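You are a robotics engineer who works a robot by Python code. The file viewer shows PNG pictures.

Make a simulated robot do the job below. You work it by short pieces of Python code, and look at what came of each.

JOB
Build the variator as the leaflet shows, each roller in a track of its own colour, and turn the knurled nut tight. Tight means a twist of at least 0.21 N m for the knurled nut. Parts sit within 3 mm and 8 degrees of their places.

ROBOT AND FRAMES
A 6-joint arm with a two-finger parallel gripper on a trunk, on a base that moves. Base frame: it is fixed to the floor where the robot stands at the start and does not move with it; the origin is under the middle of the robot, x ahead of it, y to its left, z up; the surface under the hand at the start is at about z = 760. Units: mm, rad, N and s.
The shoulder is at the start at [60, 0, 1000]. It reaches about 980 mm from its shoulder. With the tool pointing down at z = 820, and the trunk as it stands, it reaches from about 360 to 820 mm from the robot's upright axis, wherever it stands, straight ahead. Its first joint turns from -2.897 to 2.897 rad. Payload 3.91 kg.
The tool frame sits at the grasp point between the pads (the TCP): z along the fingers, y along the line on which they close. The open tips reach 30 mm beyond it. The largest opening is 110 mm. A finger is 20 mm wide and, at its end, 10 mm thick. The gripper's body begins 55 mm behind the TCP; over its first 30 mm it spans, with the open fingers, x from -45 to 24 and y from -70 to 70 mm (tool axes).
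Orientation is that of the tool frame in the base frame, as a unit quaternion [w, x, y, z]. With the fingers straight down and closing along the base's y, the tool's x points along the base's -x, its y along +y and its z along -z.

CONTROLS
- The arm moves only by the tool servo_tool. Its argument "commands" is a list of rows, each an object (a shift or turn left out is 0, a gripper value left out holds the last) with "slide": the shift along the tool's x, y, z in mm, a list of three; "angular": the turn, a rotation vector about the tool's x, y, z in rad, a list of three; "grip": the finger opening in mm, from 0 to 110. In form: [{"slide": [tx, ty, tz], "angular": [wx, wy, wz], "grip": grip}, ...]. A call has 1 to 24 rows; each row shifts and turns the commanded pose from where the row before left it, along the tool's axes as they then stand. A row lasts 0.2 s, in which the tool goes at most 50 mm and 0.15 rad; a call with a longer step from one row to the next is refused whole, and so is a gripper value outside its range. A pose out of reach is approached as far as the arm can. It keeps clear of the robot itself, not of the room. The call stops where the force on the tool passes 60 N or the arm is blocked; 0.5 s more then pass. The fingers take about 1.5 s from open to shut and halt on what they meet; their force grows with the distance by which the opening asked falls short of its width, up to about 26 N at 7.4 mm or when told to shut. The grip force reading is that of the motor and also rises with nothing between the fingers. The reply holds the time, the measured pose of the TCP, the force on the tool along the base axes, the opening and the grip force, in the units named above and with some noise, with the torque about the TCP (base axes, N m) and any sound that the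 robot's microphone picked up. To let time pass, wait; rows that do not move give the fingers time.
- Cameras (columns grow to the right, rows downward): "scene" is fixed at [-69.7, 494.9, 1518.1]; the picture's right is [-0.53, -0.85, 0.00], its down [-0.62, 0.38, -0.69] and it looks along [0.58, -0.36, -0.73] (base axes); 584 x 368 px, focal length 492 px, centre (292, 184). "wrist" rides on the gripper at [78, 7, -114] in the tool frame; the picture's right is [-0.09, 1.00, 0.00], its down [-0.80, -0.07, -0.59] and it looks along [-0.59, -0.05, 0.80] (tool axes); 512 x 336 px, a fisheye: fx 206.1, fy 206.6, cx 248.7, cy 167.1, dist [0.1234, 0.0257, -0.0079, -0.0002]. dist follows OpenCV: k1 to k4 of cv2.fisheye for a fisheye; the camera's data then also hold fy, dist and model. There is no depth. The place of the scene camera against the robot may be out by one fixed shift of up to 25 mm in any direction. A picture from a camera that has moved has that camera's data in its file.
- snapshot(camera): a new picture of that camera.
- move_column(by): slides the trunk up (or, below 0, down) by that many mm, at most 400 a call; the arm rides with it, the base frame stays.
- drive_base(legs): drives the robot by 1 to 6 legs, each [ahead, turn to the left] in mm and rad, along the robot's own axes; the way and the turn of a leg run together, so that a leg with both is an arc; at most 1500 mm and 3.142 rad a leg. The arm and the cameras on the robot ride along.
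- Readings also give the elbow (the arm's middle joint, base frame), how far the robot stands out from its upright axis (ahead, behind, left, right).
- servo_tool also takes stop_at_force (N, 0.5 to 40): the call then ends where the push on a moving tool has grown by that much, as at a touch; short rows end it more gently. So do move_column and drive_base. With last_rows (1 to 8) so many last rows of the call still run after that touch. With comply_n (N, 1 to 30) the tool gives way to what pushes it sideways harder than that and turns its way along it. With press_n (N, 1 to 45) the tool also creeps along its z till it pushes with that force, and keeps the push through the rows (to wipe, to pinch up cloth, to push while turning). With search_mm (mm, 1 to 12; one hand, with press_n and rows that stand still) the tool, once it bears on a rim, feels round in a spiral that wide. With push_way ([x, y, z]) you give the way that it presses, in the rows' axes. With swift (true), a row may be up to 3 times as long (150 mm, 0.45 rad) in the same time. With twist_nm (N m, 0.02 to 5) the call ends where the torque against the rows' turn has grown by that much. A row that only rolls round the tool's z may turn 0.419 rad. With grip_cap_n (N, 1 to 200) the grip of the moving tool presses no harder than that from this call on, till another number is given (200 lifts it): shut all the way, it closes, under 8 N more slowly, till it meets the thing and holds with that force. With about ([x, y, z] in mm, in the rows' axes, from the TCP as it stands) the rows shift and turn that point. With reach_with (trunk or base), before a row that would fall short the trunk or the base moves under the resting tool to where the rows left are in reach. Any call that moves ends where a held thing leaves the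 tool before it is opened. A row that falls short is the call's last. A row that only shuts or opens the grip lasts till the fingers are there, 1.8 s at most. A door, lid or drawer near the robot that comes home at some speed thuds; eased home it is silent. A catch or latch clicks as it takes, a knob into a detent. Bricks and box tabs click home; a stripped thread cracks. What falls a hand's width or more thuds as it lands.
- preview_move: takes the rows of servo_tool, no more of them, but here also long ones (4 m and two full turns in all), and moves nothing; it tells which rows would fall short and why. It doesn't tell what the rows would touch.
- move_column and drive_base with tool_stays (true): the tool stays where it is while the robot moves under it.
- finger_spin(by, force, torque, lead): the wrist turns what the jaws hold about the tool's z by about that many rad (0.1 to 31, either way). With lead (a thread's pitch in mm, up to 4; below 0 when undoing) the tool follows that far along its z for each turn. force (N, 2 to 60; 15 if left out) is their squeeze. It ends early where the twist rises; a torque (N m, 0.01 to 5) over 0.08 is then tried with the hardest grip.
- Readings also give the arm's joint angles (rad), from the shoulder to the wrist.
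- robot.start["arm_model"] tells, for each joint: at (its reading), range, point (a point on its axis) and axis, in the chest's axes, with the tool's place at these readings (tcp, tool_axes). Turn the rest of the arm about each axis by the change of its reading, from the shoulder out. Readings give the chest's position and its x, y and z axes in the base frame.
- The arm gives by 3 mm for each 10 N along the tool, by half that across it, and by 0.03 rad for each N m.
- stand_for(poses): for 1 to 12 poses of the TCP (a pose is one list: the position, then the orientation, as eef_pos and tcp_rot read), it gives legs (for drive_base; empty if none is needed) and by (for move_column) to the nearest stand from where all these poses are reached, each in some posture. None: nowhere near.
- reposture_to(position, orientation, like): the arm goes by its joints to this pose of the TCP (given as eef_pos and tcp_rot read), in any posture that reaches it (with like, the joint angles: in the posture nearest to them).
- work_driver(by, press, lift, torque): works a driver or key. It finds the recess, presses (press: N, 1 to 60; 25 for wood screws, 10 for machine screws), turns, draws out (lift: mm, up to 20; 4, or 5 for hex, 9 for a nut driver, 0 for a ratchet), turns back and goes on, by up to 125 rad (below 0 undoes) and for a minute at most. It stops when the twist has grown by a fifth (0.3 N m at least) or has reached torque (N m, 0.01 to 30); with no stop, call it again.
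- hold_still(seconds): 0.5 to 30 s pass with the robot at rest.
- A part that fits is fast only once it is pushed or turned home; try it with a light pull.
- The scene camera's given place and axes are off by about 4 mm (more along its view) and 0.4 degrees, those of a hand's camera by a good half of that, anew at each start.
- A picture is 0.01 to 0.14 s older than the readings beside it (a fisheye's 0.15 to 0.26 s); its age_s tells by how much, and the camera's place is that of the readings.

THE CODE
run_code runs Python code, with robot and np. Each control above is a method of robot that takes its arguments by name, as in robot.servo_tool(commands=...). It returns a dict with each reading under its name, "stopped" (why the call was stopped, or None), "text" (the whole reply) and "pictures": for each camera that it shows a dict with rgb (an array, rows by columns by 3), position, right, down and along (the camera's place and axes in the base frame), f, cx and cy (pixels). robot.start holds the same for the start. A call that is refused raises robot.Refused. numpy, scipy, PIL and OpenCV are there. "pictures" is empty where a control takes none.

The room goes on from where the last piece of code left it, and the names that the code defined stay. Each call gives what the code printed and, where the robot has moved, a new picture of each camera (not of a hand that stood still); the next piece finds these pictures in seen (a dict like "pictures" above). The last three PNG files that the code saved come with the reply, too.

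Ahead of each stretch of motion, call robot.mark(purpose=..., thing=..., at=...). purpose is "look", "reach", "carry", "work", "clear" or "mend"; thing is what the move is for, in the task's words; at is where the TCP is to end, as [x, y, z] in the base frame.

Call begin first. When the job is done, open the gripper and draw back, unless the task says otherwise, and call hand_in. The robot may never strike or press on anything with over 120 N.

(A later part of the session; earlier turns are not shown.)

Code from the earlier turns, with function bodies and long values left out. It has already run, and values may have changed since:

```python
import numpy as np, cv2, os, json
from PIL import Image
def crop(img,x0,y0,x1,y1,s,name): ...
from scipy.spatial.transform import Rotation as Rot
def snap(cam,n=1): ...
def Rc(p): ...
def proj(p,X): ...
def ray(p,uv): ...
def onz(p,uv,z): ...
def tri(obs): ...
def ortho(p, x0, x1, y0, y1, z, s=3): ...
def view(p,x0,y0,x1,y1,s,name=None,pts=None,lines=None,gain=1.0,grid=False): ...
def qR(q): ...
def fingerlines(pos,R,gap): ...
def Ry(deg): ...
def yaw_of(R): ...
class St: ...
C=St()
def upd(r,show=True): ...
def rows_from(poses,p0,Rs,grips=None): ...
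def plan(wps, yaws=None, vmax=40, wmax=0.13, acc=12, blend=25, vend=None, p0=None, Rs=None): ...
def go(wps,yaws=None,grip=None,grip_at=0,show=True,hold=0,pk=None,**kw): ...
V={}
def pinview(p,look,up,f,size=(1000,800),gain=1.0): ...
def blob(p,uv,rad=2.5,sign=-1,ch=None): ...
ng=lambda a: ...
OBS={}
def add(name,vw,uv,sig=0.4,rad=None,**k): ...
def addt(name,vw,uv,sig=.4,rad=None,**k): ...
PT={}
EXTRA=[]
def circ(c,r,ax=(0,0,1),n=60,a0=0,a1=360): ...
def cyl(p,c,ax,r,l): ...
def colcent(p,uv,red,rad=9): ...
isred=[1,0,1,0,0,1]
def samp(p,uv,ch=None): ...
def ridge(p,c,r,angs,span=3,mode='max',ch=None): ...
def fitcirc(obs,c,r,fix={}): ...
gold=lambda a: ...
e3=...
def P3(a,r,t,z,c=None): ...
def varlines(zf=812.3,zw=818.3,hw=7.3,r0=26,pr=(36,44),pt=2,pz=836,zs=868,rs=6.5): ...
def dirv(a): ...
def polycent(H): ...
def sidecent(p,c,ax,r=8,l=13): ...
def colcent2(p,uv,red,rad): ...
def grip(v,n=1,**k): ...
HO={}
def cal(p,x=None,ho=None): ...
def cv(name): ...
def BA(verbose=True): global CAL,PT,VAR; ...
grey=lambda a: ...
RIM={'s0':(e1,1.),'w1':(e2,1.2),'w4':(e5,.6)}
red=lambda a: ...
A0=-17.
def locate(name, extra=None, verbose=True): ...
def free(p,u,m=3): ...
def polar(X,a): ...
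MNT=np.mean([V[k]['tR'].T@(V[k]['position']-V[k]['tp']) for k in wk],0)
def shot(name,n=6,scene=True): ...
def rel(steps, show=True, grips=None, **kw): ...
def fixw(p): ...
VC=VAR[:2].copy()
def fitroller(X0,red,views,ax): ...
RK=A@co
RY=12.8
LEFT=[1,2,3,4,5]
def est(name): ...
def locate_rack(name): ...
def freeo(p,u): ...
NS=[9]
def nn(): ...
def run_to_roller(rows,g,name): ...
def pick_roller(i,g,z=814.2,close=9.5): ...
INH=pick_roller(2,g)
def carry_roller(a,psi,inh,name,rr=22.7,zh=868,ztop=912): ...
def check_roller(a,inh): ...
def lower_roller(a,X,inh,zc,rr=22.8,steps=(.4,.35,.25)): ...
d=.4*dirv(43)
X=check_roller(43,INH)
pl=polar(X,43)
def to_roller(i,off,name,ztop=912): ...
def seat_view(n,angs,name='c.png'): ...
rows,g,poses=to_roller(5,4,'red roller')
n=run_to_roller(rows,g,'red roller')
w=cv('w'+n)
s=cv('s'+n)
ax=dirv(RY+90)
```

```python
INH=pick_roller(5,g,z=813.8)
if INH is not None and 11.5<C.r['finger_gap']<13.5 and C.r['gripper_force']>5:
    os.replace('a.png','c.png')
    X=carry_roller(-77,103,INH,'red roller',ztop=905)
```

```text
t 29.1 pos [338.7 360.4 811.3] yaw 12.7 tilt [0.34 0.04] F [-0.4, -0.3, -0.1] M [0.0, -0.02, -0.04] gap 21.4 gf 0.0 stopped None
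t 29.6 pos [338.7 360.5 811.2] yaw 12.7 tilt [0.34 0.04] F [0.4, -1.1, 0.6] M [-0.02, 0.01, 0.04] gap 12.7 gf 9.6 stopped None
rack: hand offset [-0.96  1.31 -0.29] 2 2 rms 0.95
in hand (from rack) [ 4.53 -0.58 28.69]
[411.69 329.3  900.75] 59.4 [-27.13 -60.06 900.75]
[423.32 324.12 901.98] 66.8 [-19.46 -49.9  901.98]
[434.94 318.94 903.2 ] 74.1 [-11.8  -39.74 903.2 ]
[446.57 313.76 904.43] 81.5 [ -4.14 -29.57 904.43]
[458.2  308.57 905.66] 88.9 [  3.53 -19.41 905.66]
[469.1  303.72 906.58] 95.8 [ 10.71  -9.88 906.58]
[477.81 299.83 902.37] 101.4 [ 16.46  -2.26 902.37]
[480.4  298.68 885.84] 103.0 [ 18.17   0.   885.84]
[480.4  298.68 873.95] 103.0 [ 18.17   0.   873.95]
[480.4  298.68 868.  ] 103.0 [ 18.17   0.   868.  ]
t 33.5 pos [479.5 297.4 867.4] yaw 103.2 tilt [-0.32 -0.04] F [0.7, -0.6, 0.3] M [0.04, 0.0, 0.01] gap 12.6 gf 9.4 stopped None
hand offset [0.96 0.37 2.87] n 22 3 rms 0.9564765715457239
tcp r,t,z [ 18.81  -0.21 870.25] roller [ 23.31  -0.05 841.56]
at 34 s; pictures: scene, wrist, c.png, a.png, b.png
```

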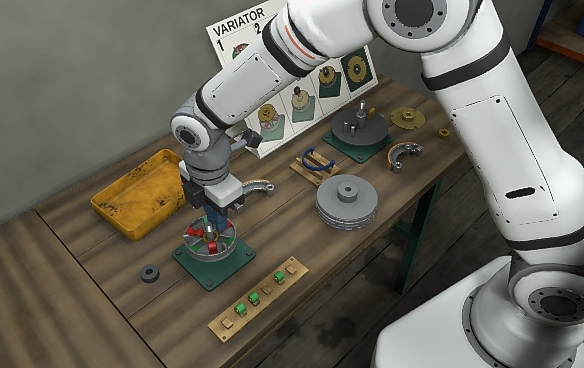

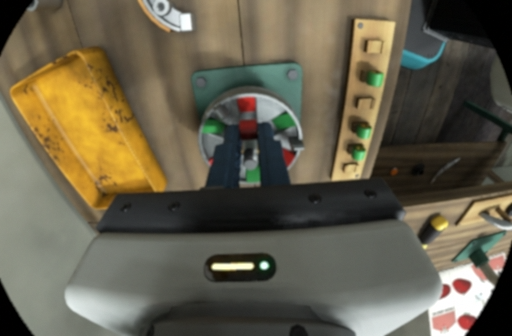

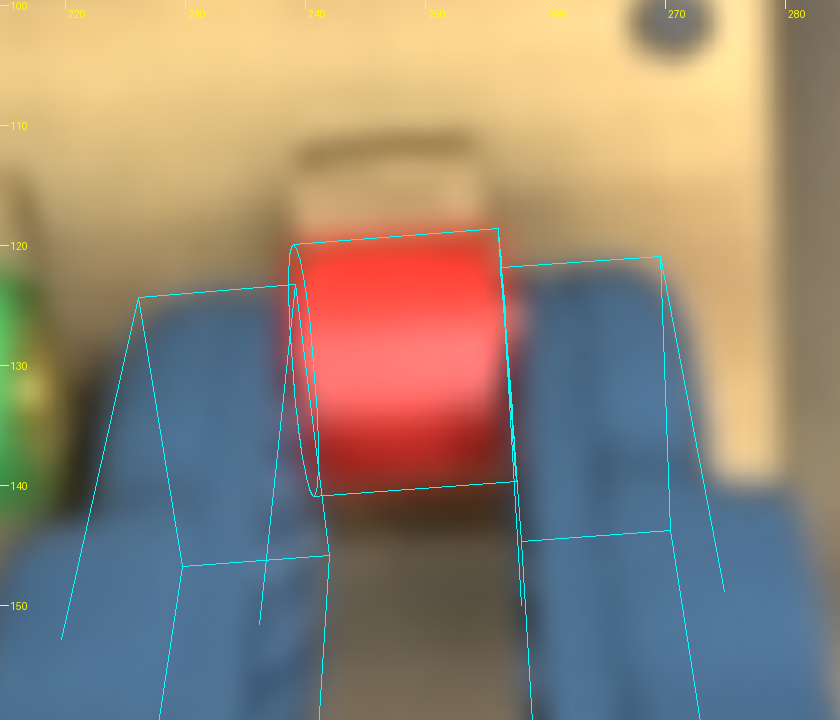

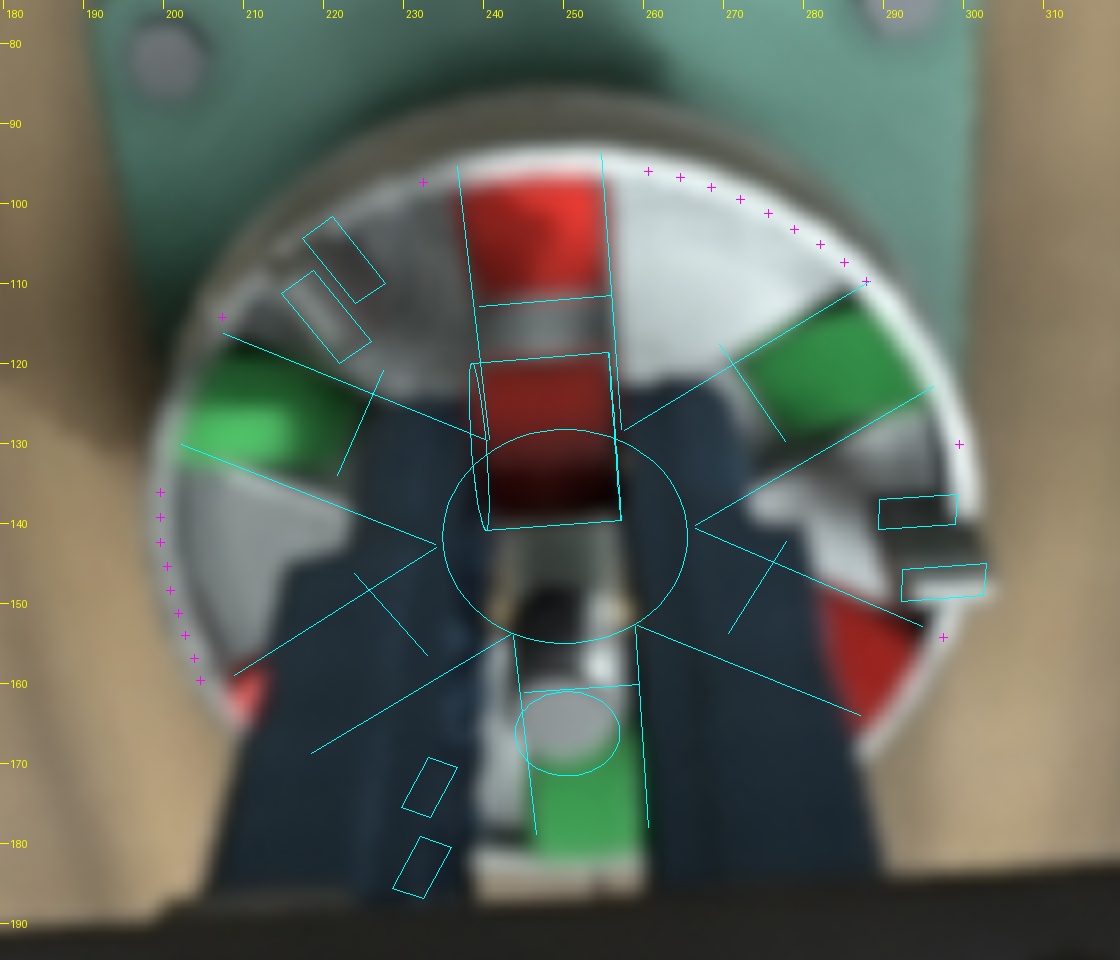

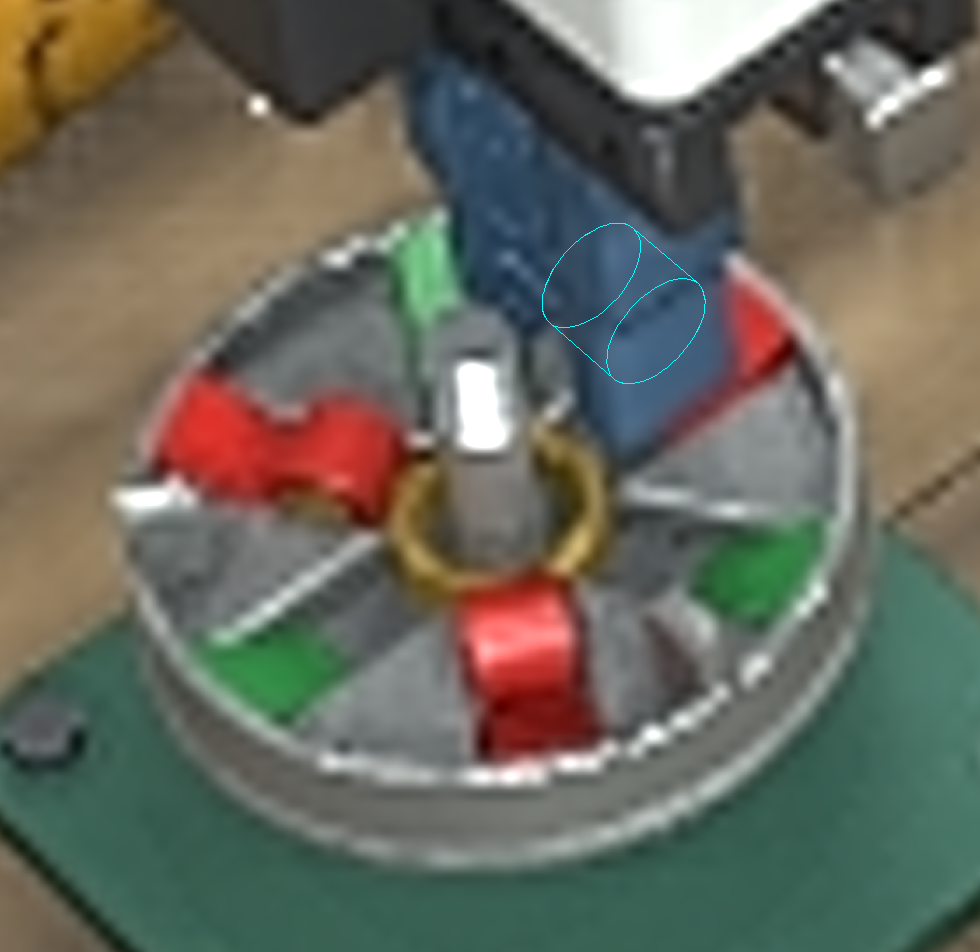

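```python
d=-.3*dirv(-77)
robot.mark(purpose='carry',thing='red roller',at=P3(-77,18.3,0,851).tolist())
r=rel([d+[0,0,-4],[0,0,-4.5],[0,0,-4],[0,0,-3],[0,0,-1.8]],stop_at_force=4)
X=check_roller(-77,INH); pl=polar(X,-77)
p=V['w'+str(NS[0])]; print(p['raw'][3],p['raw'][0]-p['tR']@MNT)
if p['tp'][2]<853.3 and abs(pl[1])<1.2:
    robot.mark(purpose='clear',thing='red roller',at=C.pos.tolist())
    p=C.pos.copy(); r=grip(16.5); C.pos=p
    n=nn(); w,s=shot(n); view(w,180,75,320,195,8,'c.png',grid=True,gain=1.6)
```

```text
t 34.8 pos [481.7 297.  851.6] yaw 103.2 tilt [-0.16 -0.02] F [-0.9, 0.1, 2.6] M [0.02, -0.01, -0.02] gap 12.6 gf 8.7 stopped None
hand offset [-0.25  0.81  0.67] n 21 3 rms 0.7766930638501683
tcp r,t,z [ 18.72   0.28 851.97] roller [ 23.24   0.49 823.28]
[481.7 297.  851.6] [480.05 297.98 850.84]
t 35.4 pos [479.9 297.1 852. ] yaw 103.2 tilt [-0.25  0.05] F [-1.4, -0.9, 2.6] M [0.02, 0.02, 0.0] gap 16.0 gf 0.1 stopped None
at 35 s; pictures: scene, wrist, a.png, b.png, c.png
```

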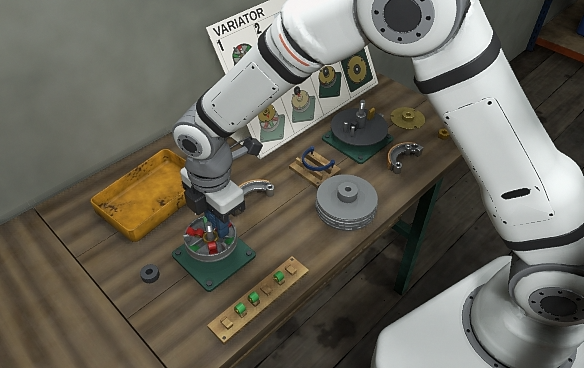

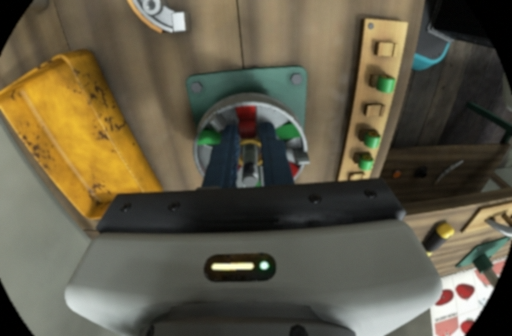

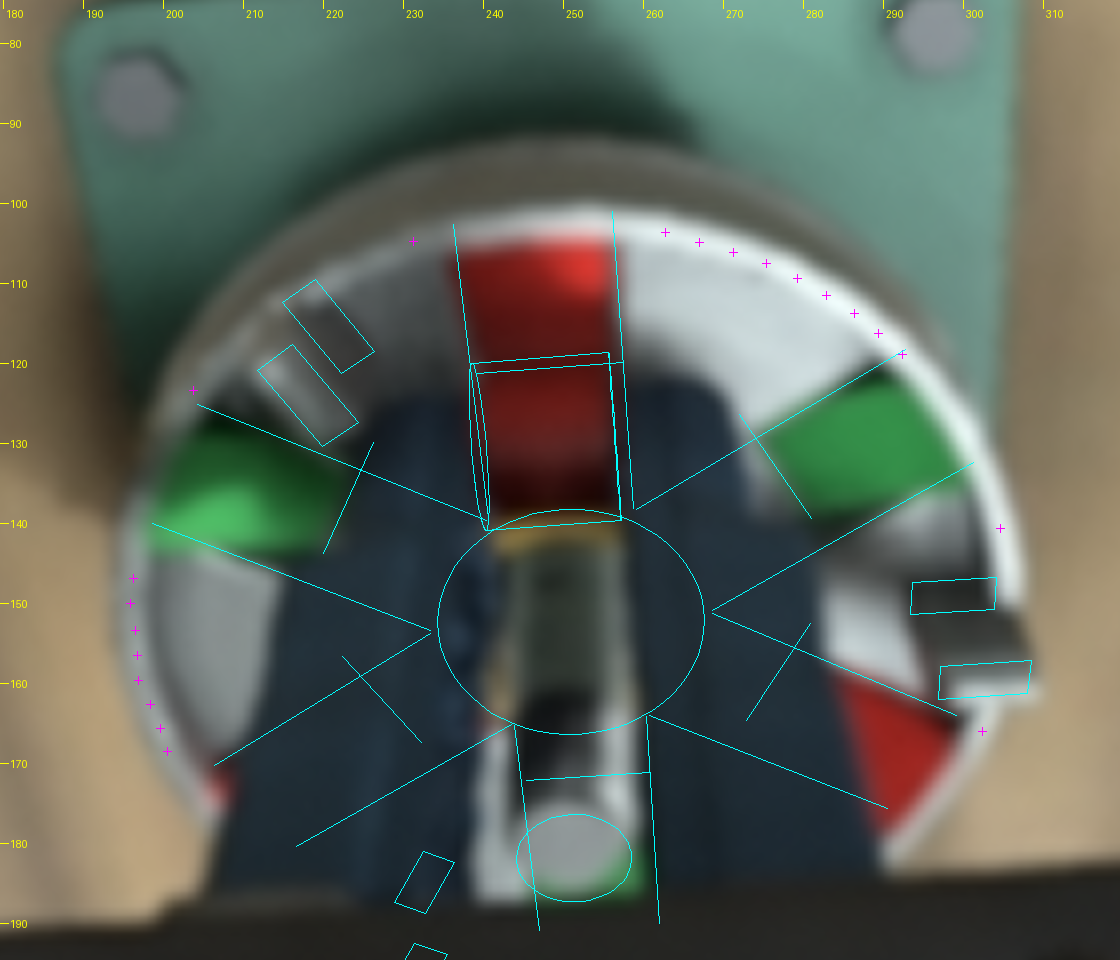

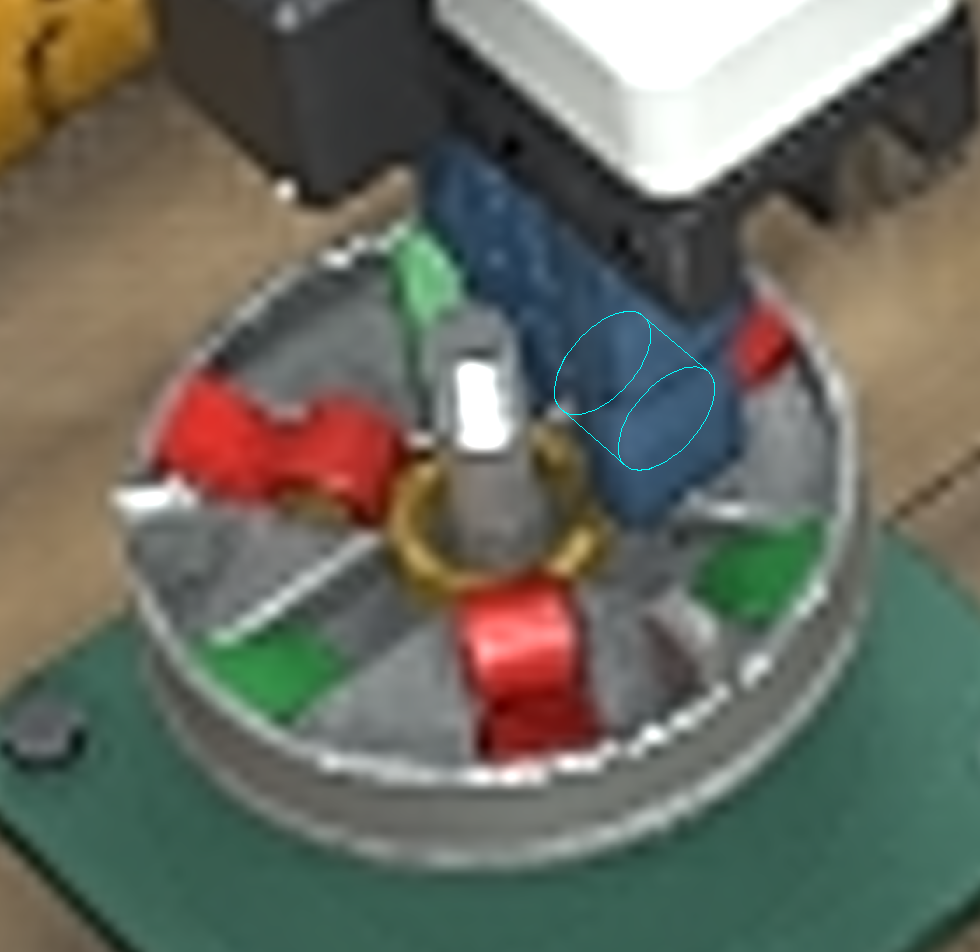

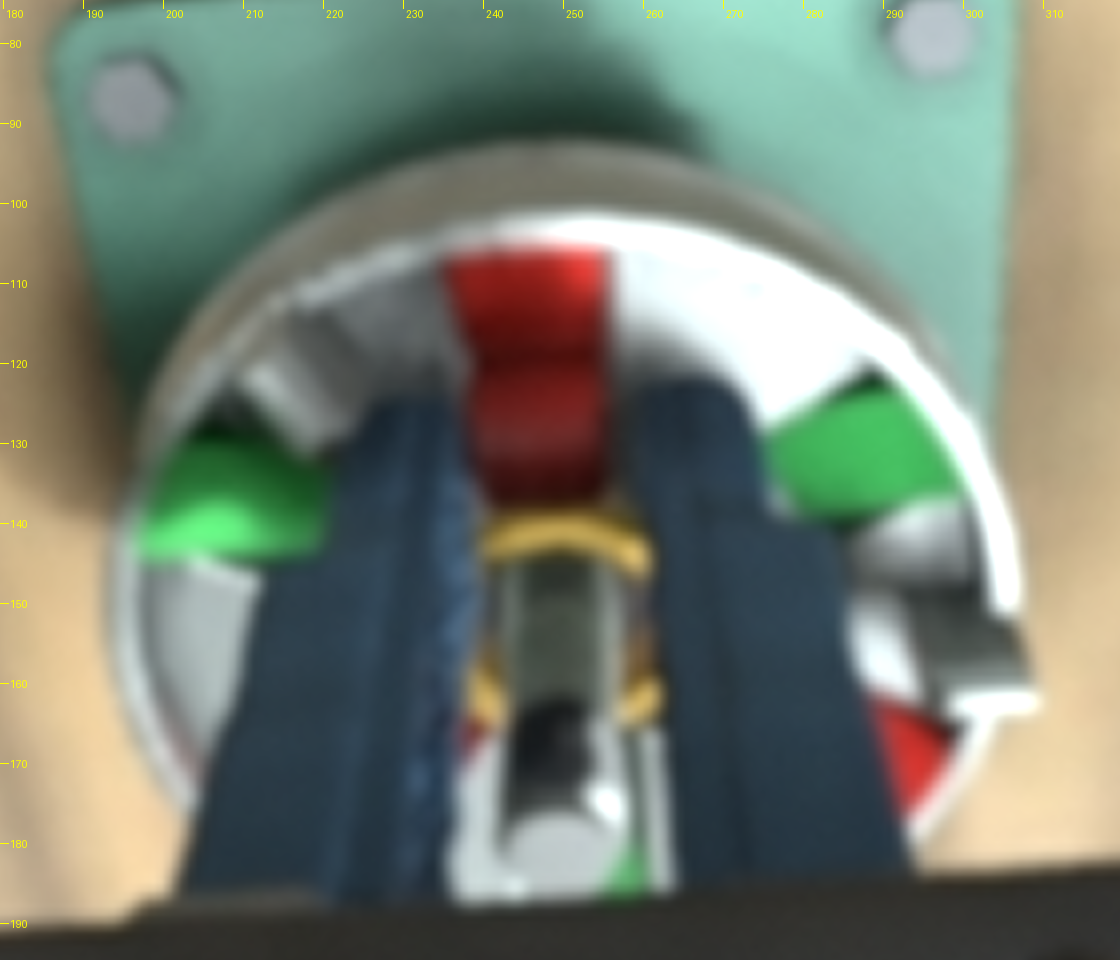

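```python
print(NS)
# more observations for the joint fit
def addview(n,rim=True):
    p=V['w'+n]; q=cv('w'+n)
    for k in('bA','bB','bC','bD'):
        if k not in PT: PT[k]=PT['bA']+PT['bC']-PT['bB']
        u=proj(q,PT[k])[0]; hit=onz(q,u,VAR[2])[0]; hit2=onz(q,u,810)[0]
        if free(p,u,7) and min(np.linalg.norm(hit[:2]-VAR[:2]),np.linalg.norm(hit2[:2]-VAR[:2]))>51: add(k,'w'+n,u,.5,6,sign=1,ch=grey)
    for k,rad in(('nut',5),('rs1',3.5),('rs2',3),('drum',5),('shoe',4),('bush',3.5)):
        u=proj(q,PT[k])[0]
        if free(p,u,7):
            b=blob(p,u,rad)
            if np.linalg.norm(b-u)<3: add(k,'w'+n,b,.4)
for n in('10','11','12','13','15','17','18','19','20'): addview(n)
print({k:list(v) for k,v in OBS.items()})
EXTRA[:]=[lambda x,cs,P:[(P['rs1'][2]-P['rs2'][2])/.3,(P['bB'][2]-P['bC'][2])/.3,(P['bA'][2]-P['bC'][2])/.3,(P['bD'][2]-P['bC'][2])/.3,(P['bb1'][2]-P['bC'][2])/1.]]
def edgepts(n,c,r,angs,span=2.5,mode='max',ch=None):
    p=V['w'+n]; q=cv('w'+n); uv=proj(q,[P3(a,r,0,c[2]) for a in angs]); return ridge(q,c,r,[a for a,u in zip(angs,uv) if free(p,u)],span,mode,ch)
for n in('12','15'):
    angs=[a for a in range(0,360,4) if abs((a-(A0-30)+60)%120-60)>13]
    RIM['w'+n]=(edgepts(n,VAR[:3],VAR[3],angs),1.2)
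BA(); VC=VAR[:2].copy()
ob=[(cv('s0'),e3)]+[(cv('w'+n),edgepts(n,[*VC,820],12.4,list(range(100,346,8)),2.5,ch=gold)) for n in('12','13','15')]
print('ring',fitcirc(ob,[*VC,820],12.4))
```

```text
[21]
{'rs1': ['s0', 'w0', 'w1', 'w2', 'w3', 'w10', 'w11', 'w17', 'w18'], 'rs2': ['s0', 'w0', 'w1', 'w4', 'w5', 'w7', 'w8', 'w10', 'w11', 'w17', 'w18', 'w19', 'w20'], 'bB': ['s0', 'w0', 'w1', 'w2', 'w4', 'w5', 'w7', 'w8', 'w12', 'w13', 'w15'], 'bC': ['s0', 'w0', 'w1', 'w4', 'w5', 'w7', 'w8', 'w12', 'w13', 'w15', 'w19', 'w20'], 'nut': ['s0', 'w0', 'w1', 'w4', 'w5', 'w7', 'w8', 'w12', 'w13', 'w15'], 'drum': ['s0', 'w0', 'w1', 'w2', 'w4', 'w5', 'w7', 'w8'], 'srs': ['s0', 'w1'], 'bb1': ['s0', 'w0', 'w1'], 'shoe': ['s0', 'w0', 'w12', 'w13', 'w15'], 'plate': ['s0', 'w0'], 'gnut': ['s0', 'w0'], 'bush': ['s0', 'w0', 'w12', 'w13'], 'ring': ['s0', 'w0'], 'bA': ['w4', 's0'], 'bD': ['w19', 'w20']}
cost 54.77238012855253 scene [ 11.4  -10.88   7.81] [-0.54  0.12 -0.24] wrist [-3.59  0.78  0.23] [ 0.43 -0.28 -0.02] bar [ 22.63 -63.54  46.04  25.27]
sd [2.02 1.86 2.  ] [0.11 0.12 0.12] [0.53 0.24 0.76] [0.08 0.12 0.1 ]
VAR [476.61 315.97 825.1   45.34] [0.43 0.33 0.81 0.15]
HO {'0': array([ 0.17,  0.82, -0.21]), '1': array([ 0.05, -0.82, -0.14]), '2': array([ 0.38, -0.39,  0.16]), '3': array([-0.2 , -0.44, -0.21]), '4': array([ 0.05,  0.37, -0.07]), '5': array([0.55, 0.2 , 0.27]), '6': array([0.45, 0.38, 0.27]), '7': array([ 0.08, -1.5 , -0.27]), '8': array([-0.1 , -0.16, -0.28]), '9': array([-0.12,  0.28, -0.82]), '10': array([-0.06,  0.78,  0.95]), '11': array([ 0.13, -0.13, -0.07]), '12': array([-0.49, -0.73, -0.5 ]), '13': array([0.31, 0.49, 2.15]), '14': array([-0.57, -0.07,  0.34]), '15': array([ 0.29, -0.44,  0.53]), '17': array([-1.53,  0.37, -0.8 ]), '18': array([-0.32,  0.93, -0.66]),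 '19': array([ 0.46, -0.11,  1.21]), '20': array([-0.61,  0.38, -0.2 ])}
rs1 [314.5  374.95 768.91] [0.48 0.48 0.8 ]
rs2 [387.34 199.21 768.82] [0.45 0.44 0.78]
bB [420.77 351.11 770.38] [0.41 0.38 0.88]
bC [441.62 259.66 770.32] [0.4  0.36 0.87]
nut [496.15 433.85 773.57] [0.67 0.73 1.29]
drum [443.42  33.23 814.5 ] [0.67 0.81 0.95]
srs [519.91  52.05 776.  ] [5.58 4.68 7.91]
bb1 [539.54 -77.47 770.04] [1.38 1.48 1.29]
shoe [558.   145.88 780.21] [0.88 0.86 1.31]
plate [ 598.45 -269.64  773.27] [3.82 4.49 5.27]
gnut [ 504.58 -298.35  771.64] [2.55 3.85 4.3 ]
bush [699.   199.62 794.83] [1.92 0.87 1.64]
ring [476.75 316.12 818.75] [1.35 0.77 1.91]
bA [511.41 372.17 770.33] [0.88 0.67 0.92]
bD [532.36 280.25 770.32] [0.72 0.63 0.92]
  res tool s0 [-0.63  0.45]
  res tool s1 [ 0.65 -0.08]
  res tool w5 [0.63 0.13]
ring (array([477.12, 315.92, 819.63,  12.39]), np.float64(0.17899484714036049))
at 35 s; pictures: none, as the robot has not moved
```

```python
VC=np.array([476.75,315.95])
LV=varlines(zf=812.3,zw=820,pr=(36,45),pz=834.5,zs=857,rs=5)
w=cv('w15'); s=cv('s19')
ims=[]
for zc in(820.3,821.8):
    a=view(w,250,70,310,120,11,lines=cyl(w,P3(163,22.5,0,zc),dirv(73),8,13),gain=1.2)
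    b=view(s,183,220,223,253.3,16.5,gain=1.6,lines=sum([cyl(s,P3(k,22.5,0,zc),dirv(k+90),8,13) for k in(163,43)],[]))
    ims.append(np.hstack([np.array(a)[:549],np.array(b)[:549]]))
Image.fromarray(np.vstack(ims)).save('a.png')
s=cv('s0')
view(s,380,95,460,150,15,'b.png',gain=1.6,grid=True)
a=view(s,200,138,235,173,16,gain=1.5,grid=True); b=view(s,132,255,167,290,16,gain=1.6,grid=True)
w=cv('w12'); c=view(w,70,153,110,193,14,gain=1.3,grid=True); d=view(w,293,138,333,178,14,gain=1.5,grid=True)
Image.fromarray(np.vstack([np.hstack([a,b]),np.hstack([c,d])])).save('c.png')
```

```text
at 35 s; pictures: a.png, b.png, c.png
```

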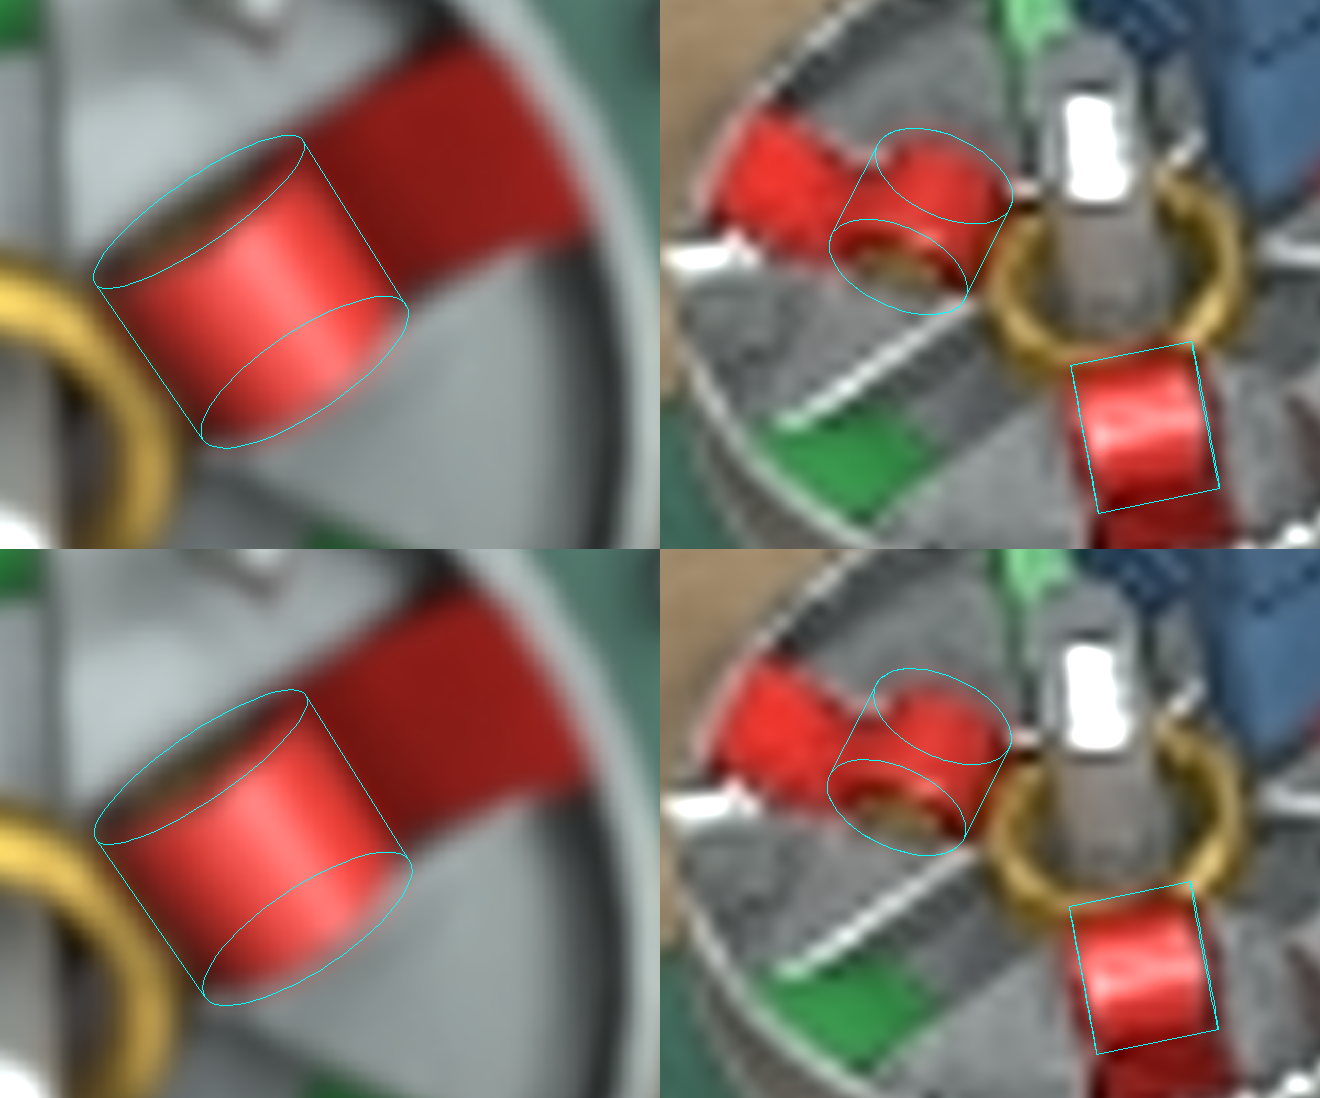

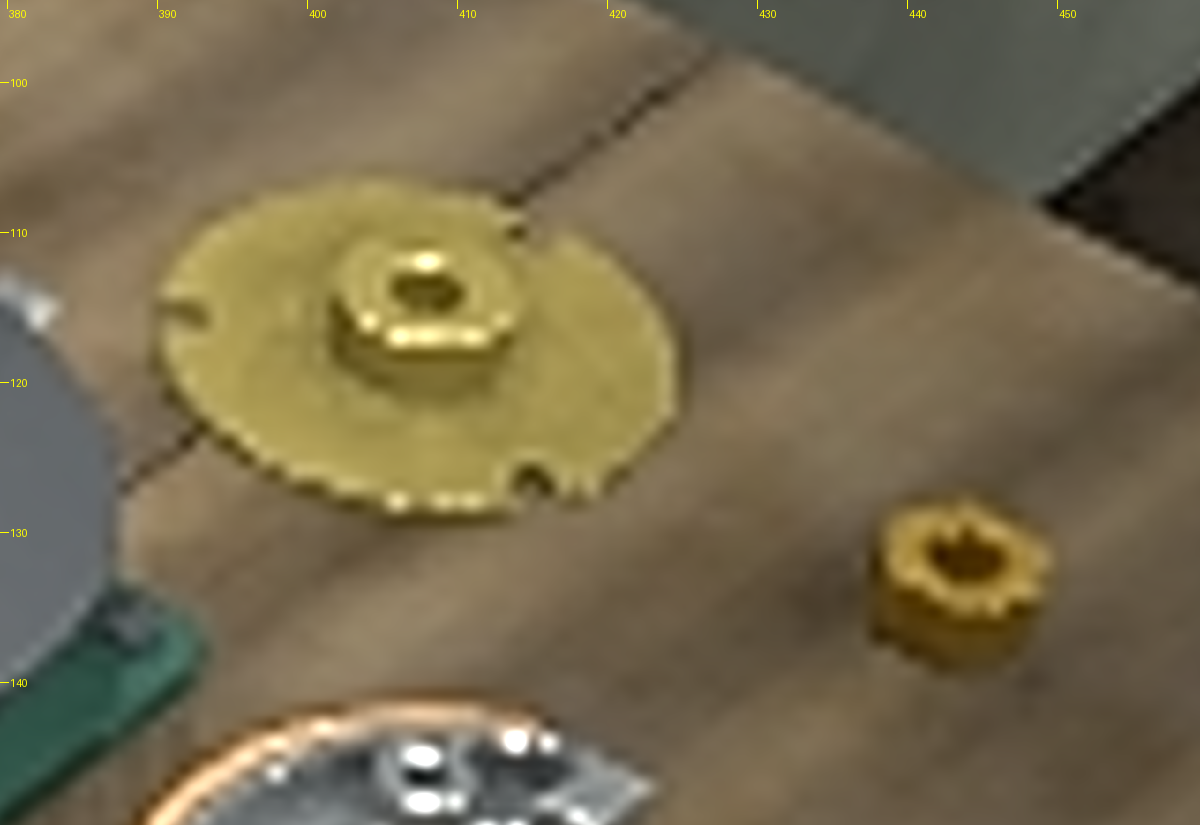

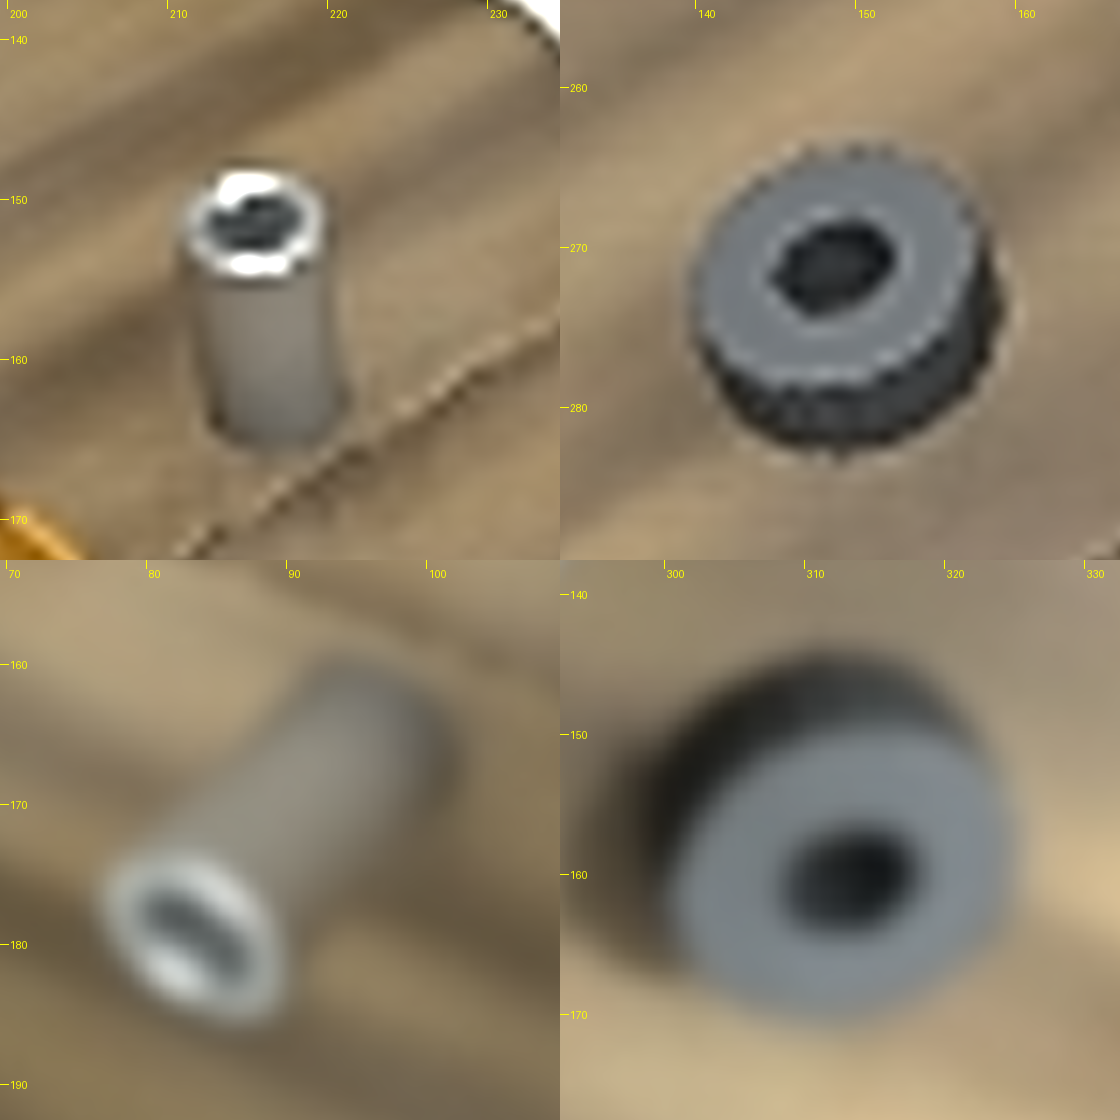

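```python
class K: pass
K.P=np.array([480.8,297.4,851.0]); K.yaw=103.1; K.v=.5; K.tilt=Rot.from_rotvec([0,0,0]).as_matrix()
def kmove(poses,grips=None,show=True,**kw):
    rows=rows_from(poses,K.P,Ry(K.yaw),grips)
    L=np.linalg.norm(poses[-1][0]-K.P); y=K.yaw
    for q,Q in poses: y+=(yaw_of(Q)-y+180)%360-180
    nch=int(np.ceil(len(rows)/24)); sz=int(np.ceil(len(rows)/nch))
    for i in range(0,len(rows),sz):
        r=upd(robot.servo_tool(commands=rows[i:i+sz],**kw),show)
        if r['stopped']: break
    if r['stopped']:
        print(r['text']); K.P=np.r_[poses[-1][0][:2] if np.linalg.norm(poses[-1][0][:2]-C.pos[:2])<3 else C.pos[:2],C.pos[2]]; K.v=1.; K.yaw=y+(yaw_of(C.R)-y+180)%360-180
    else:
        K.P=poses[-1][0].copy(); K.v+=(L*.004)**2+.03; K.yaw=y+.4*((yaw_of(C.R)-y+180)%360-180)
    return r
def kobs(p,var=.55):
    g=K.v/(K.v+var); K.P=K.P+g*(np.array(p)-K.P); K.v*=1-g
def kplan(wps,yaws=None,**pk): 
    if yaws is None: yaws=[K.yaw]*len(wps)
    y0=yaw_of(Ry(K.yaw)); sh=y0-K.yaw
    return plan(wps,[None if y is None else y+sh for y in yaws],p0=K.P.copy(),Rs=Ry(K.yaw),**pk)
def kdown(t,fr=(.35,.3,.22,.13),**kw):
    d=np.array(t,float)-K.P; ps=[(K.P+np.r_[d[:2],d[2]*f],Ry(K.yaw)) for f in np.cumsum(fr)]
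    return kmove(ps,**kw)
def look(kind):
    n=nn(); shot(n)
    if kind=='rack': locate_rack(n)
    elif kind=='var': ho,e=locate(n); C.e=e
    else: HO[n]=np.zeros(3)
    est(n); kobs(C.pos,.55 if kind else .8); print('view',n,'real',C.pos,'aim',K.P); return n
def refit_rack():
    global RK
    RO3=[]
    for i in range(6):
        vs=[('s0',8,.3),('w1',11,.3)]+([('w2',14,.3)] if i!=1 else [])+([('w3',15,.3)] if i>0 else [])+([('w17',13,.3)] if i in(1,3,5) else [])
        X,f=fitroller(RK[i],isred[i],vs,dirv(RY+90)); RO3.append(X)
    RO3=np.array(RO3); A=np.c_[np.ones(6),np.arange(6)]; co=np.linalg.lstsq(A,RO3,rcond=None)[0]; RK=A@co; RK[:,2]=RO3[:,2].mean(); print(RK,RO3-RK)
refit_rack()
def fetch_roller(i,off,name,ztop=912):
    g=RK[i]+off*dirv(RY); p=K.P.copy()
    poses=kplan([[p[0],p[1],ztop],[g[0],g[1],890],[g[0],g[1],826]],[K.yaw,RY,RY],vmax=36,wmax=.145,acc=9,vend=6,blend=[14,45])
    gr=[None]*len(poses); k=next(j for j,(q,_) in enumerate(poses) if q[2]>893); gr[k]=21
    robot.mark(purpose='reach',thing=name,at=[g[0],g[1],815.5])
    kmove(poses,gr); n=look('rack'); print('want',g); return g,n
g,n=fetch_roller(1,4.5,'green roller',ztop=900)
seat_view(n,[163,43,-77])
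```

```text
[[367.52 214.01 782.23]
 [360.94 243.21 782.23]
 [354.35 272.4  782.23]
 [347.77 301.6  782.23]
 [341.19 330.79 782.23]
 [334.6  359.99 782.23]] [[-0.05 -0.01 -0.3 ]
 [ 0.12  0.05  0.06]
 [-0.04 -0.07  0.13]
 [ 0.02  0.1   0.21]
 [-0.13 -0.12  0.35]
 [ 0.08  0.06 -0.45]]
t 39.2 pos [364.8 244.  825. ] yaw 13.0 tilt [-0.13  0.1 ] F [1.0, 0.0, -0.2] M [0.02, 0.02, -0.02] gap 21.3 gf 0.1 stopped None
rack: hand offset [ 0.19  0.37 -0.43] 3 2 rms 0.34
view 22 real [365.34 244.3  824.46] aim [365.33 244.26 825.09]
want [365.32 244.2  782.23]
at 39 s; pictures: scene, wrist, c.png
```

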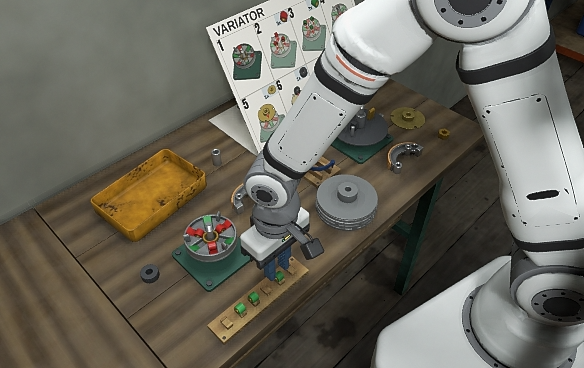

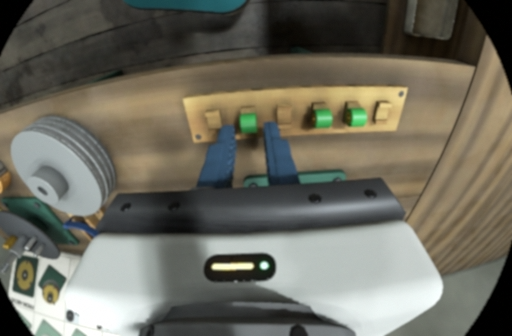

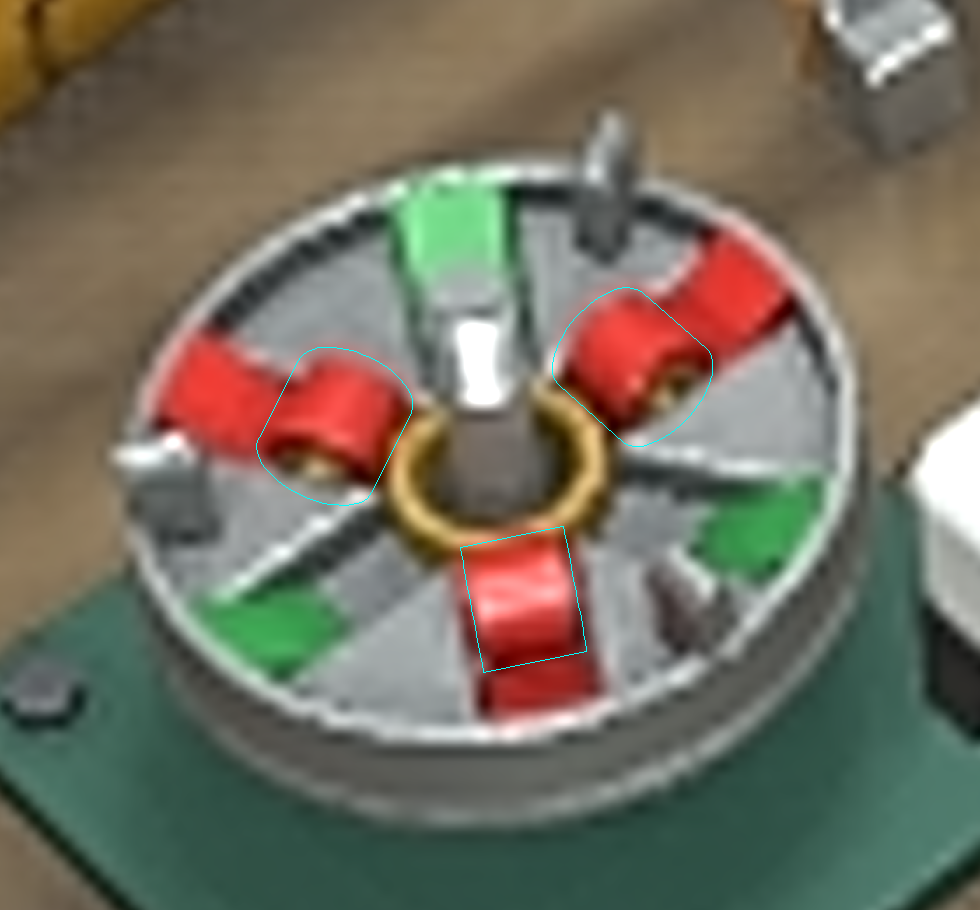

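```python
def take_roller(i,g,z=815.1,close=9.5):
    r=kdown([g[0],g[1],z],fr=(.4,.37,.23),stop_at_force=5)
    if r['stopped']: return None
    n=look('rack'); w=V['w'+n]
    inh=w['tR'].T@(RK[i]-C.pos); print('in hand (from rack)',inh)
    if inh[2]>34.3 or inh[2]<30.5: print('depth off'); return None
    r=grip(close); LEFT.remove(i)
    n=nn(); w,s=shot(n); HO[n]=V['w'+str(int(n)-1)]['tp']+HO[str(int(n)-1)]-w['tp']; est(n)
    w=cv('w'+n); ax=C.R[:,1]; Xc=C.pos+w['tR']@np.array([inh[0],0,inh[2]])
    view(w,215,100,285,160,10,'c.png',grid=True,gain=1.4,lines=[proj(w,l) for l in fingerlines(C.pos,w['tR'],13)]+cyl(w,Xc,ax,8,13))
    if not(11.5<r['finger_gap']<13.5 and r['gripper_force']>5): print('grip?'); return None
    return inh
def show_roller(a,inh,n):
    w=V['w'+n]; X=C.pos+w['tR']@np.array([inh[0],-.15,inh[2]]); print('tcp r,t,z',polar(C.pos,a),'roller',polar(X,a))
    w=cv('w'+n); s=cv('s'+n); ax=w['tR'][:,1]
    view(w,180,75,320,195,8,'a.png',grid=True,gain=1.3,lines=[proj(w,l) for l in LV]+cyl(w,X,ax,8,13),pts=C.e)
    view(s,175,200,245,268,14,'b.png',gain=1.5,lines=cyl(s,X,ax,8,13))
    return X
def bring_roller(a,psi,inh,name,rr=23.0,zh=868,ztop=912):
    t=P3(a,rr,0,0)-Ry(psi)@np.array([inh[0],0,0]); t[2]=zh
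    robot.mark(purpose='carry',thing=name,at=[t[0],t[1],860])
    p=K.P.copy()
    poses=kplan([[p[0],p[1],ztop-12],[t[0],t[1],ztop+3],t],[K.yaw,psi,psi],vmax=36,wmax=.145,acc=9,vend=6,blend=[55,16])
    kmove(poses); n=look('var'); return show_roller(a,inh,n),t
INH=take_roller(1,g)
if INH is not None: X,t=bring_roller(223,43,INH,'green roller',ztop=900)
```

```text
t 40.1 pos [365.3 246.2 815.1] yaw 13.1 tilt [-0.13  0.1 ] F [0.9, -0.5, -0.1] M [0.03, -0.02, 0.0] gap 21.3 gf 0.1 stopped None
rack: hand offset [ 0.84 -0.42  1.21] 3 2 rms 0.61
view 23 real [366.02 246.06 816.58] aim [365.6  244.94 815.68]
in hand (from rack) [ 5.54 -1.69 34.36]
depth off
at 40 s; pictures: scene, wrist
```

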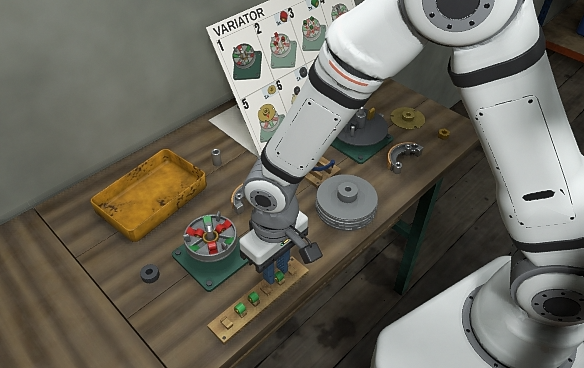

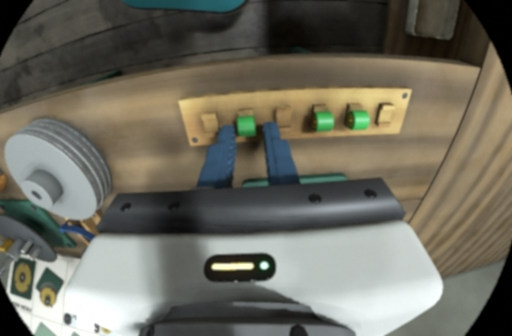

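```python
def take_roller(i,g,z=815.0,close=9.5,fr=(.4,.37,.23),zmax=34.0):
    r=kdown([g[0],g[1],z],fr=fr,stop_at_force=5)
    if r['stopped']: return None
    n=look('rack'); w=V['w'+n]
    inh=w['tR'].T@(RK[i]-C.pos); print('in hand (from rack)',inh)
    if inh[2]>zmax or inh[2]<30.5: print('depth off'); return None
    r=grip(close); LEFT.remove(i)
    n=nn(); w,s=shot(n); locate_rack(n); est(n); inh=(inh+w['tR'].T@(RK[i]-C.pos))/2; print('in hand',inh)
    w=cv('w'+n); ax=C.R[:,1]; Xc=C.pos+w['tR']@np.array([inh[0],0,inh[2]])
    view(w,215,100,285,160,10,'c.png',grid=True,gain=1.4,lines=[proj(w,l) for l in fingerlines(C.pos,w['tR'],13)]+cyl(w,Xc,ax,8,13))
    if not(11.5<r['finger_gap']<13.5 and r['gripper_force']>5): print('grip?'); return None
    return inh
INH=take_roller(1,g-[.2,.2,0],z=814.6,fr=(1,))
if INH is not None: X,t=bring_roller(223,43,INH,'green roller',ztop=900)
```

```text
t 40.7 pos [365.2 245.3 814. ] yaw 13.1 tilt [-0.13  0.1 ] F [0.1, 0.0, 0.0] M [0.01, 0.01, -0.01] gap 21.3 gf 0.1 stopped None
rack: hand offset [ 0.19 -0.39  0.4 ] 3 2 rms 0.30
view 24 real [365.13 245.53 814.41] aim [365.13 244.48 814.54]
in hand (from rack) [ 4.53 -1.34 32.19]
t 41.2 pos [363.8 244.6 815.1] yaw 13.1 tilt [-0.13  0.1 ] F [-0.9, 0.8, -0.8] M [-0.02, 0.02, -0.03] gap 12.4 gf 8.7 stopped None
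rack: hand offset [-0.15 -0.41 -1.48] 2 2 rms 0.61
in hand [ 4.02 -0.86 31.76]
t 43.6 pos [463.1 301.7 865.8] yaw 42.7 tilt [-0.58 -0.1 ] F [-0.2, -0.2, 0.1] M [-0.01, -0.02, 0.0] gap 12.3 gf 9.6 stopped None
hand offset [-0.23  0.24  0.52] n 20 3 rms 0.3104242626658694
view 26 real [462.67 302.1  866.53] aim [462.78 302.6  867.34]
tcp r,t,z [ 19.74   0.53 866.53] roller [ 24.     0.53 834.8 ]
at 44 s; pictures: scene, wrist, c.png, a.png, b.png
```

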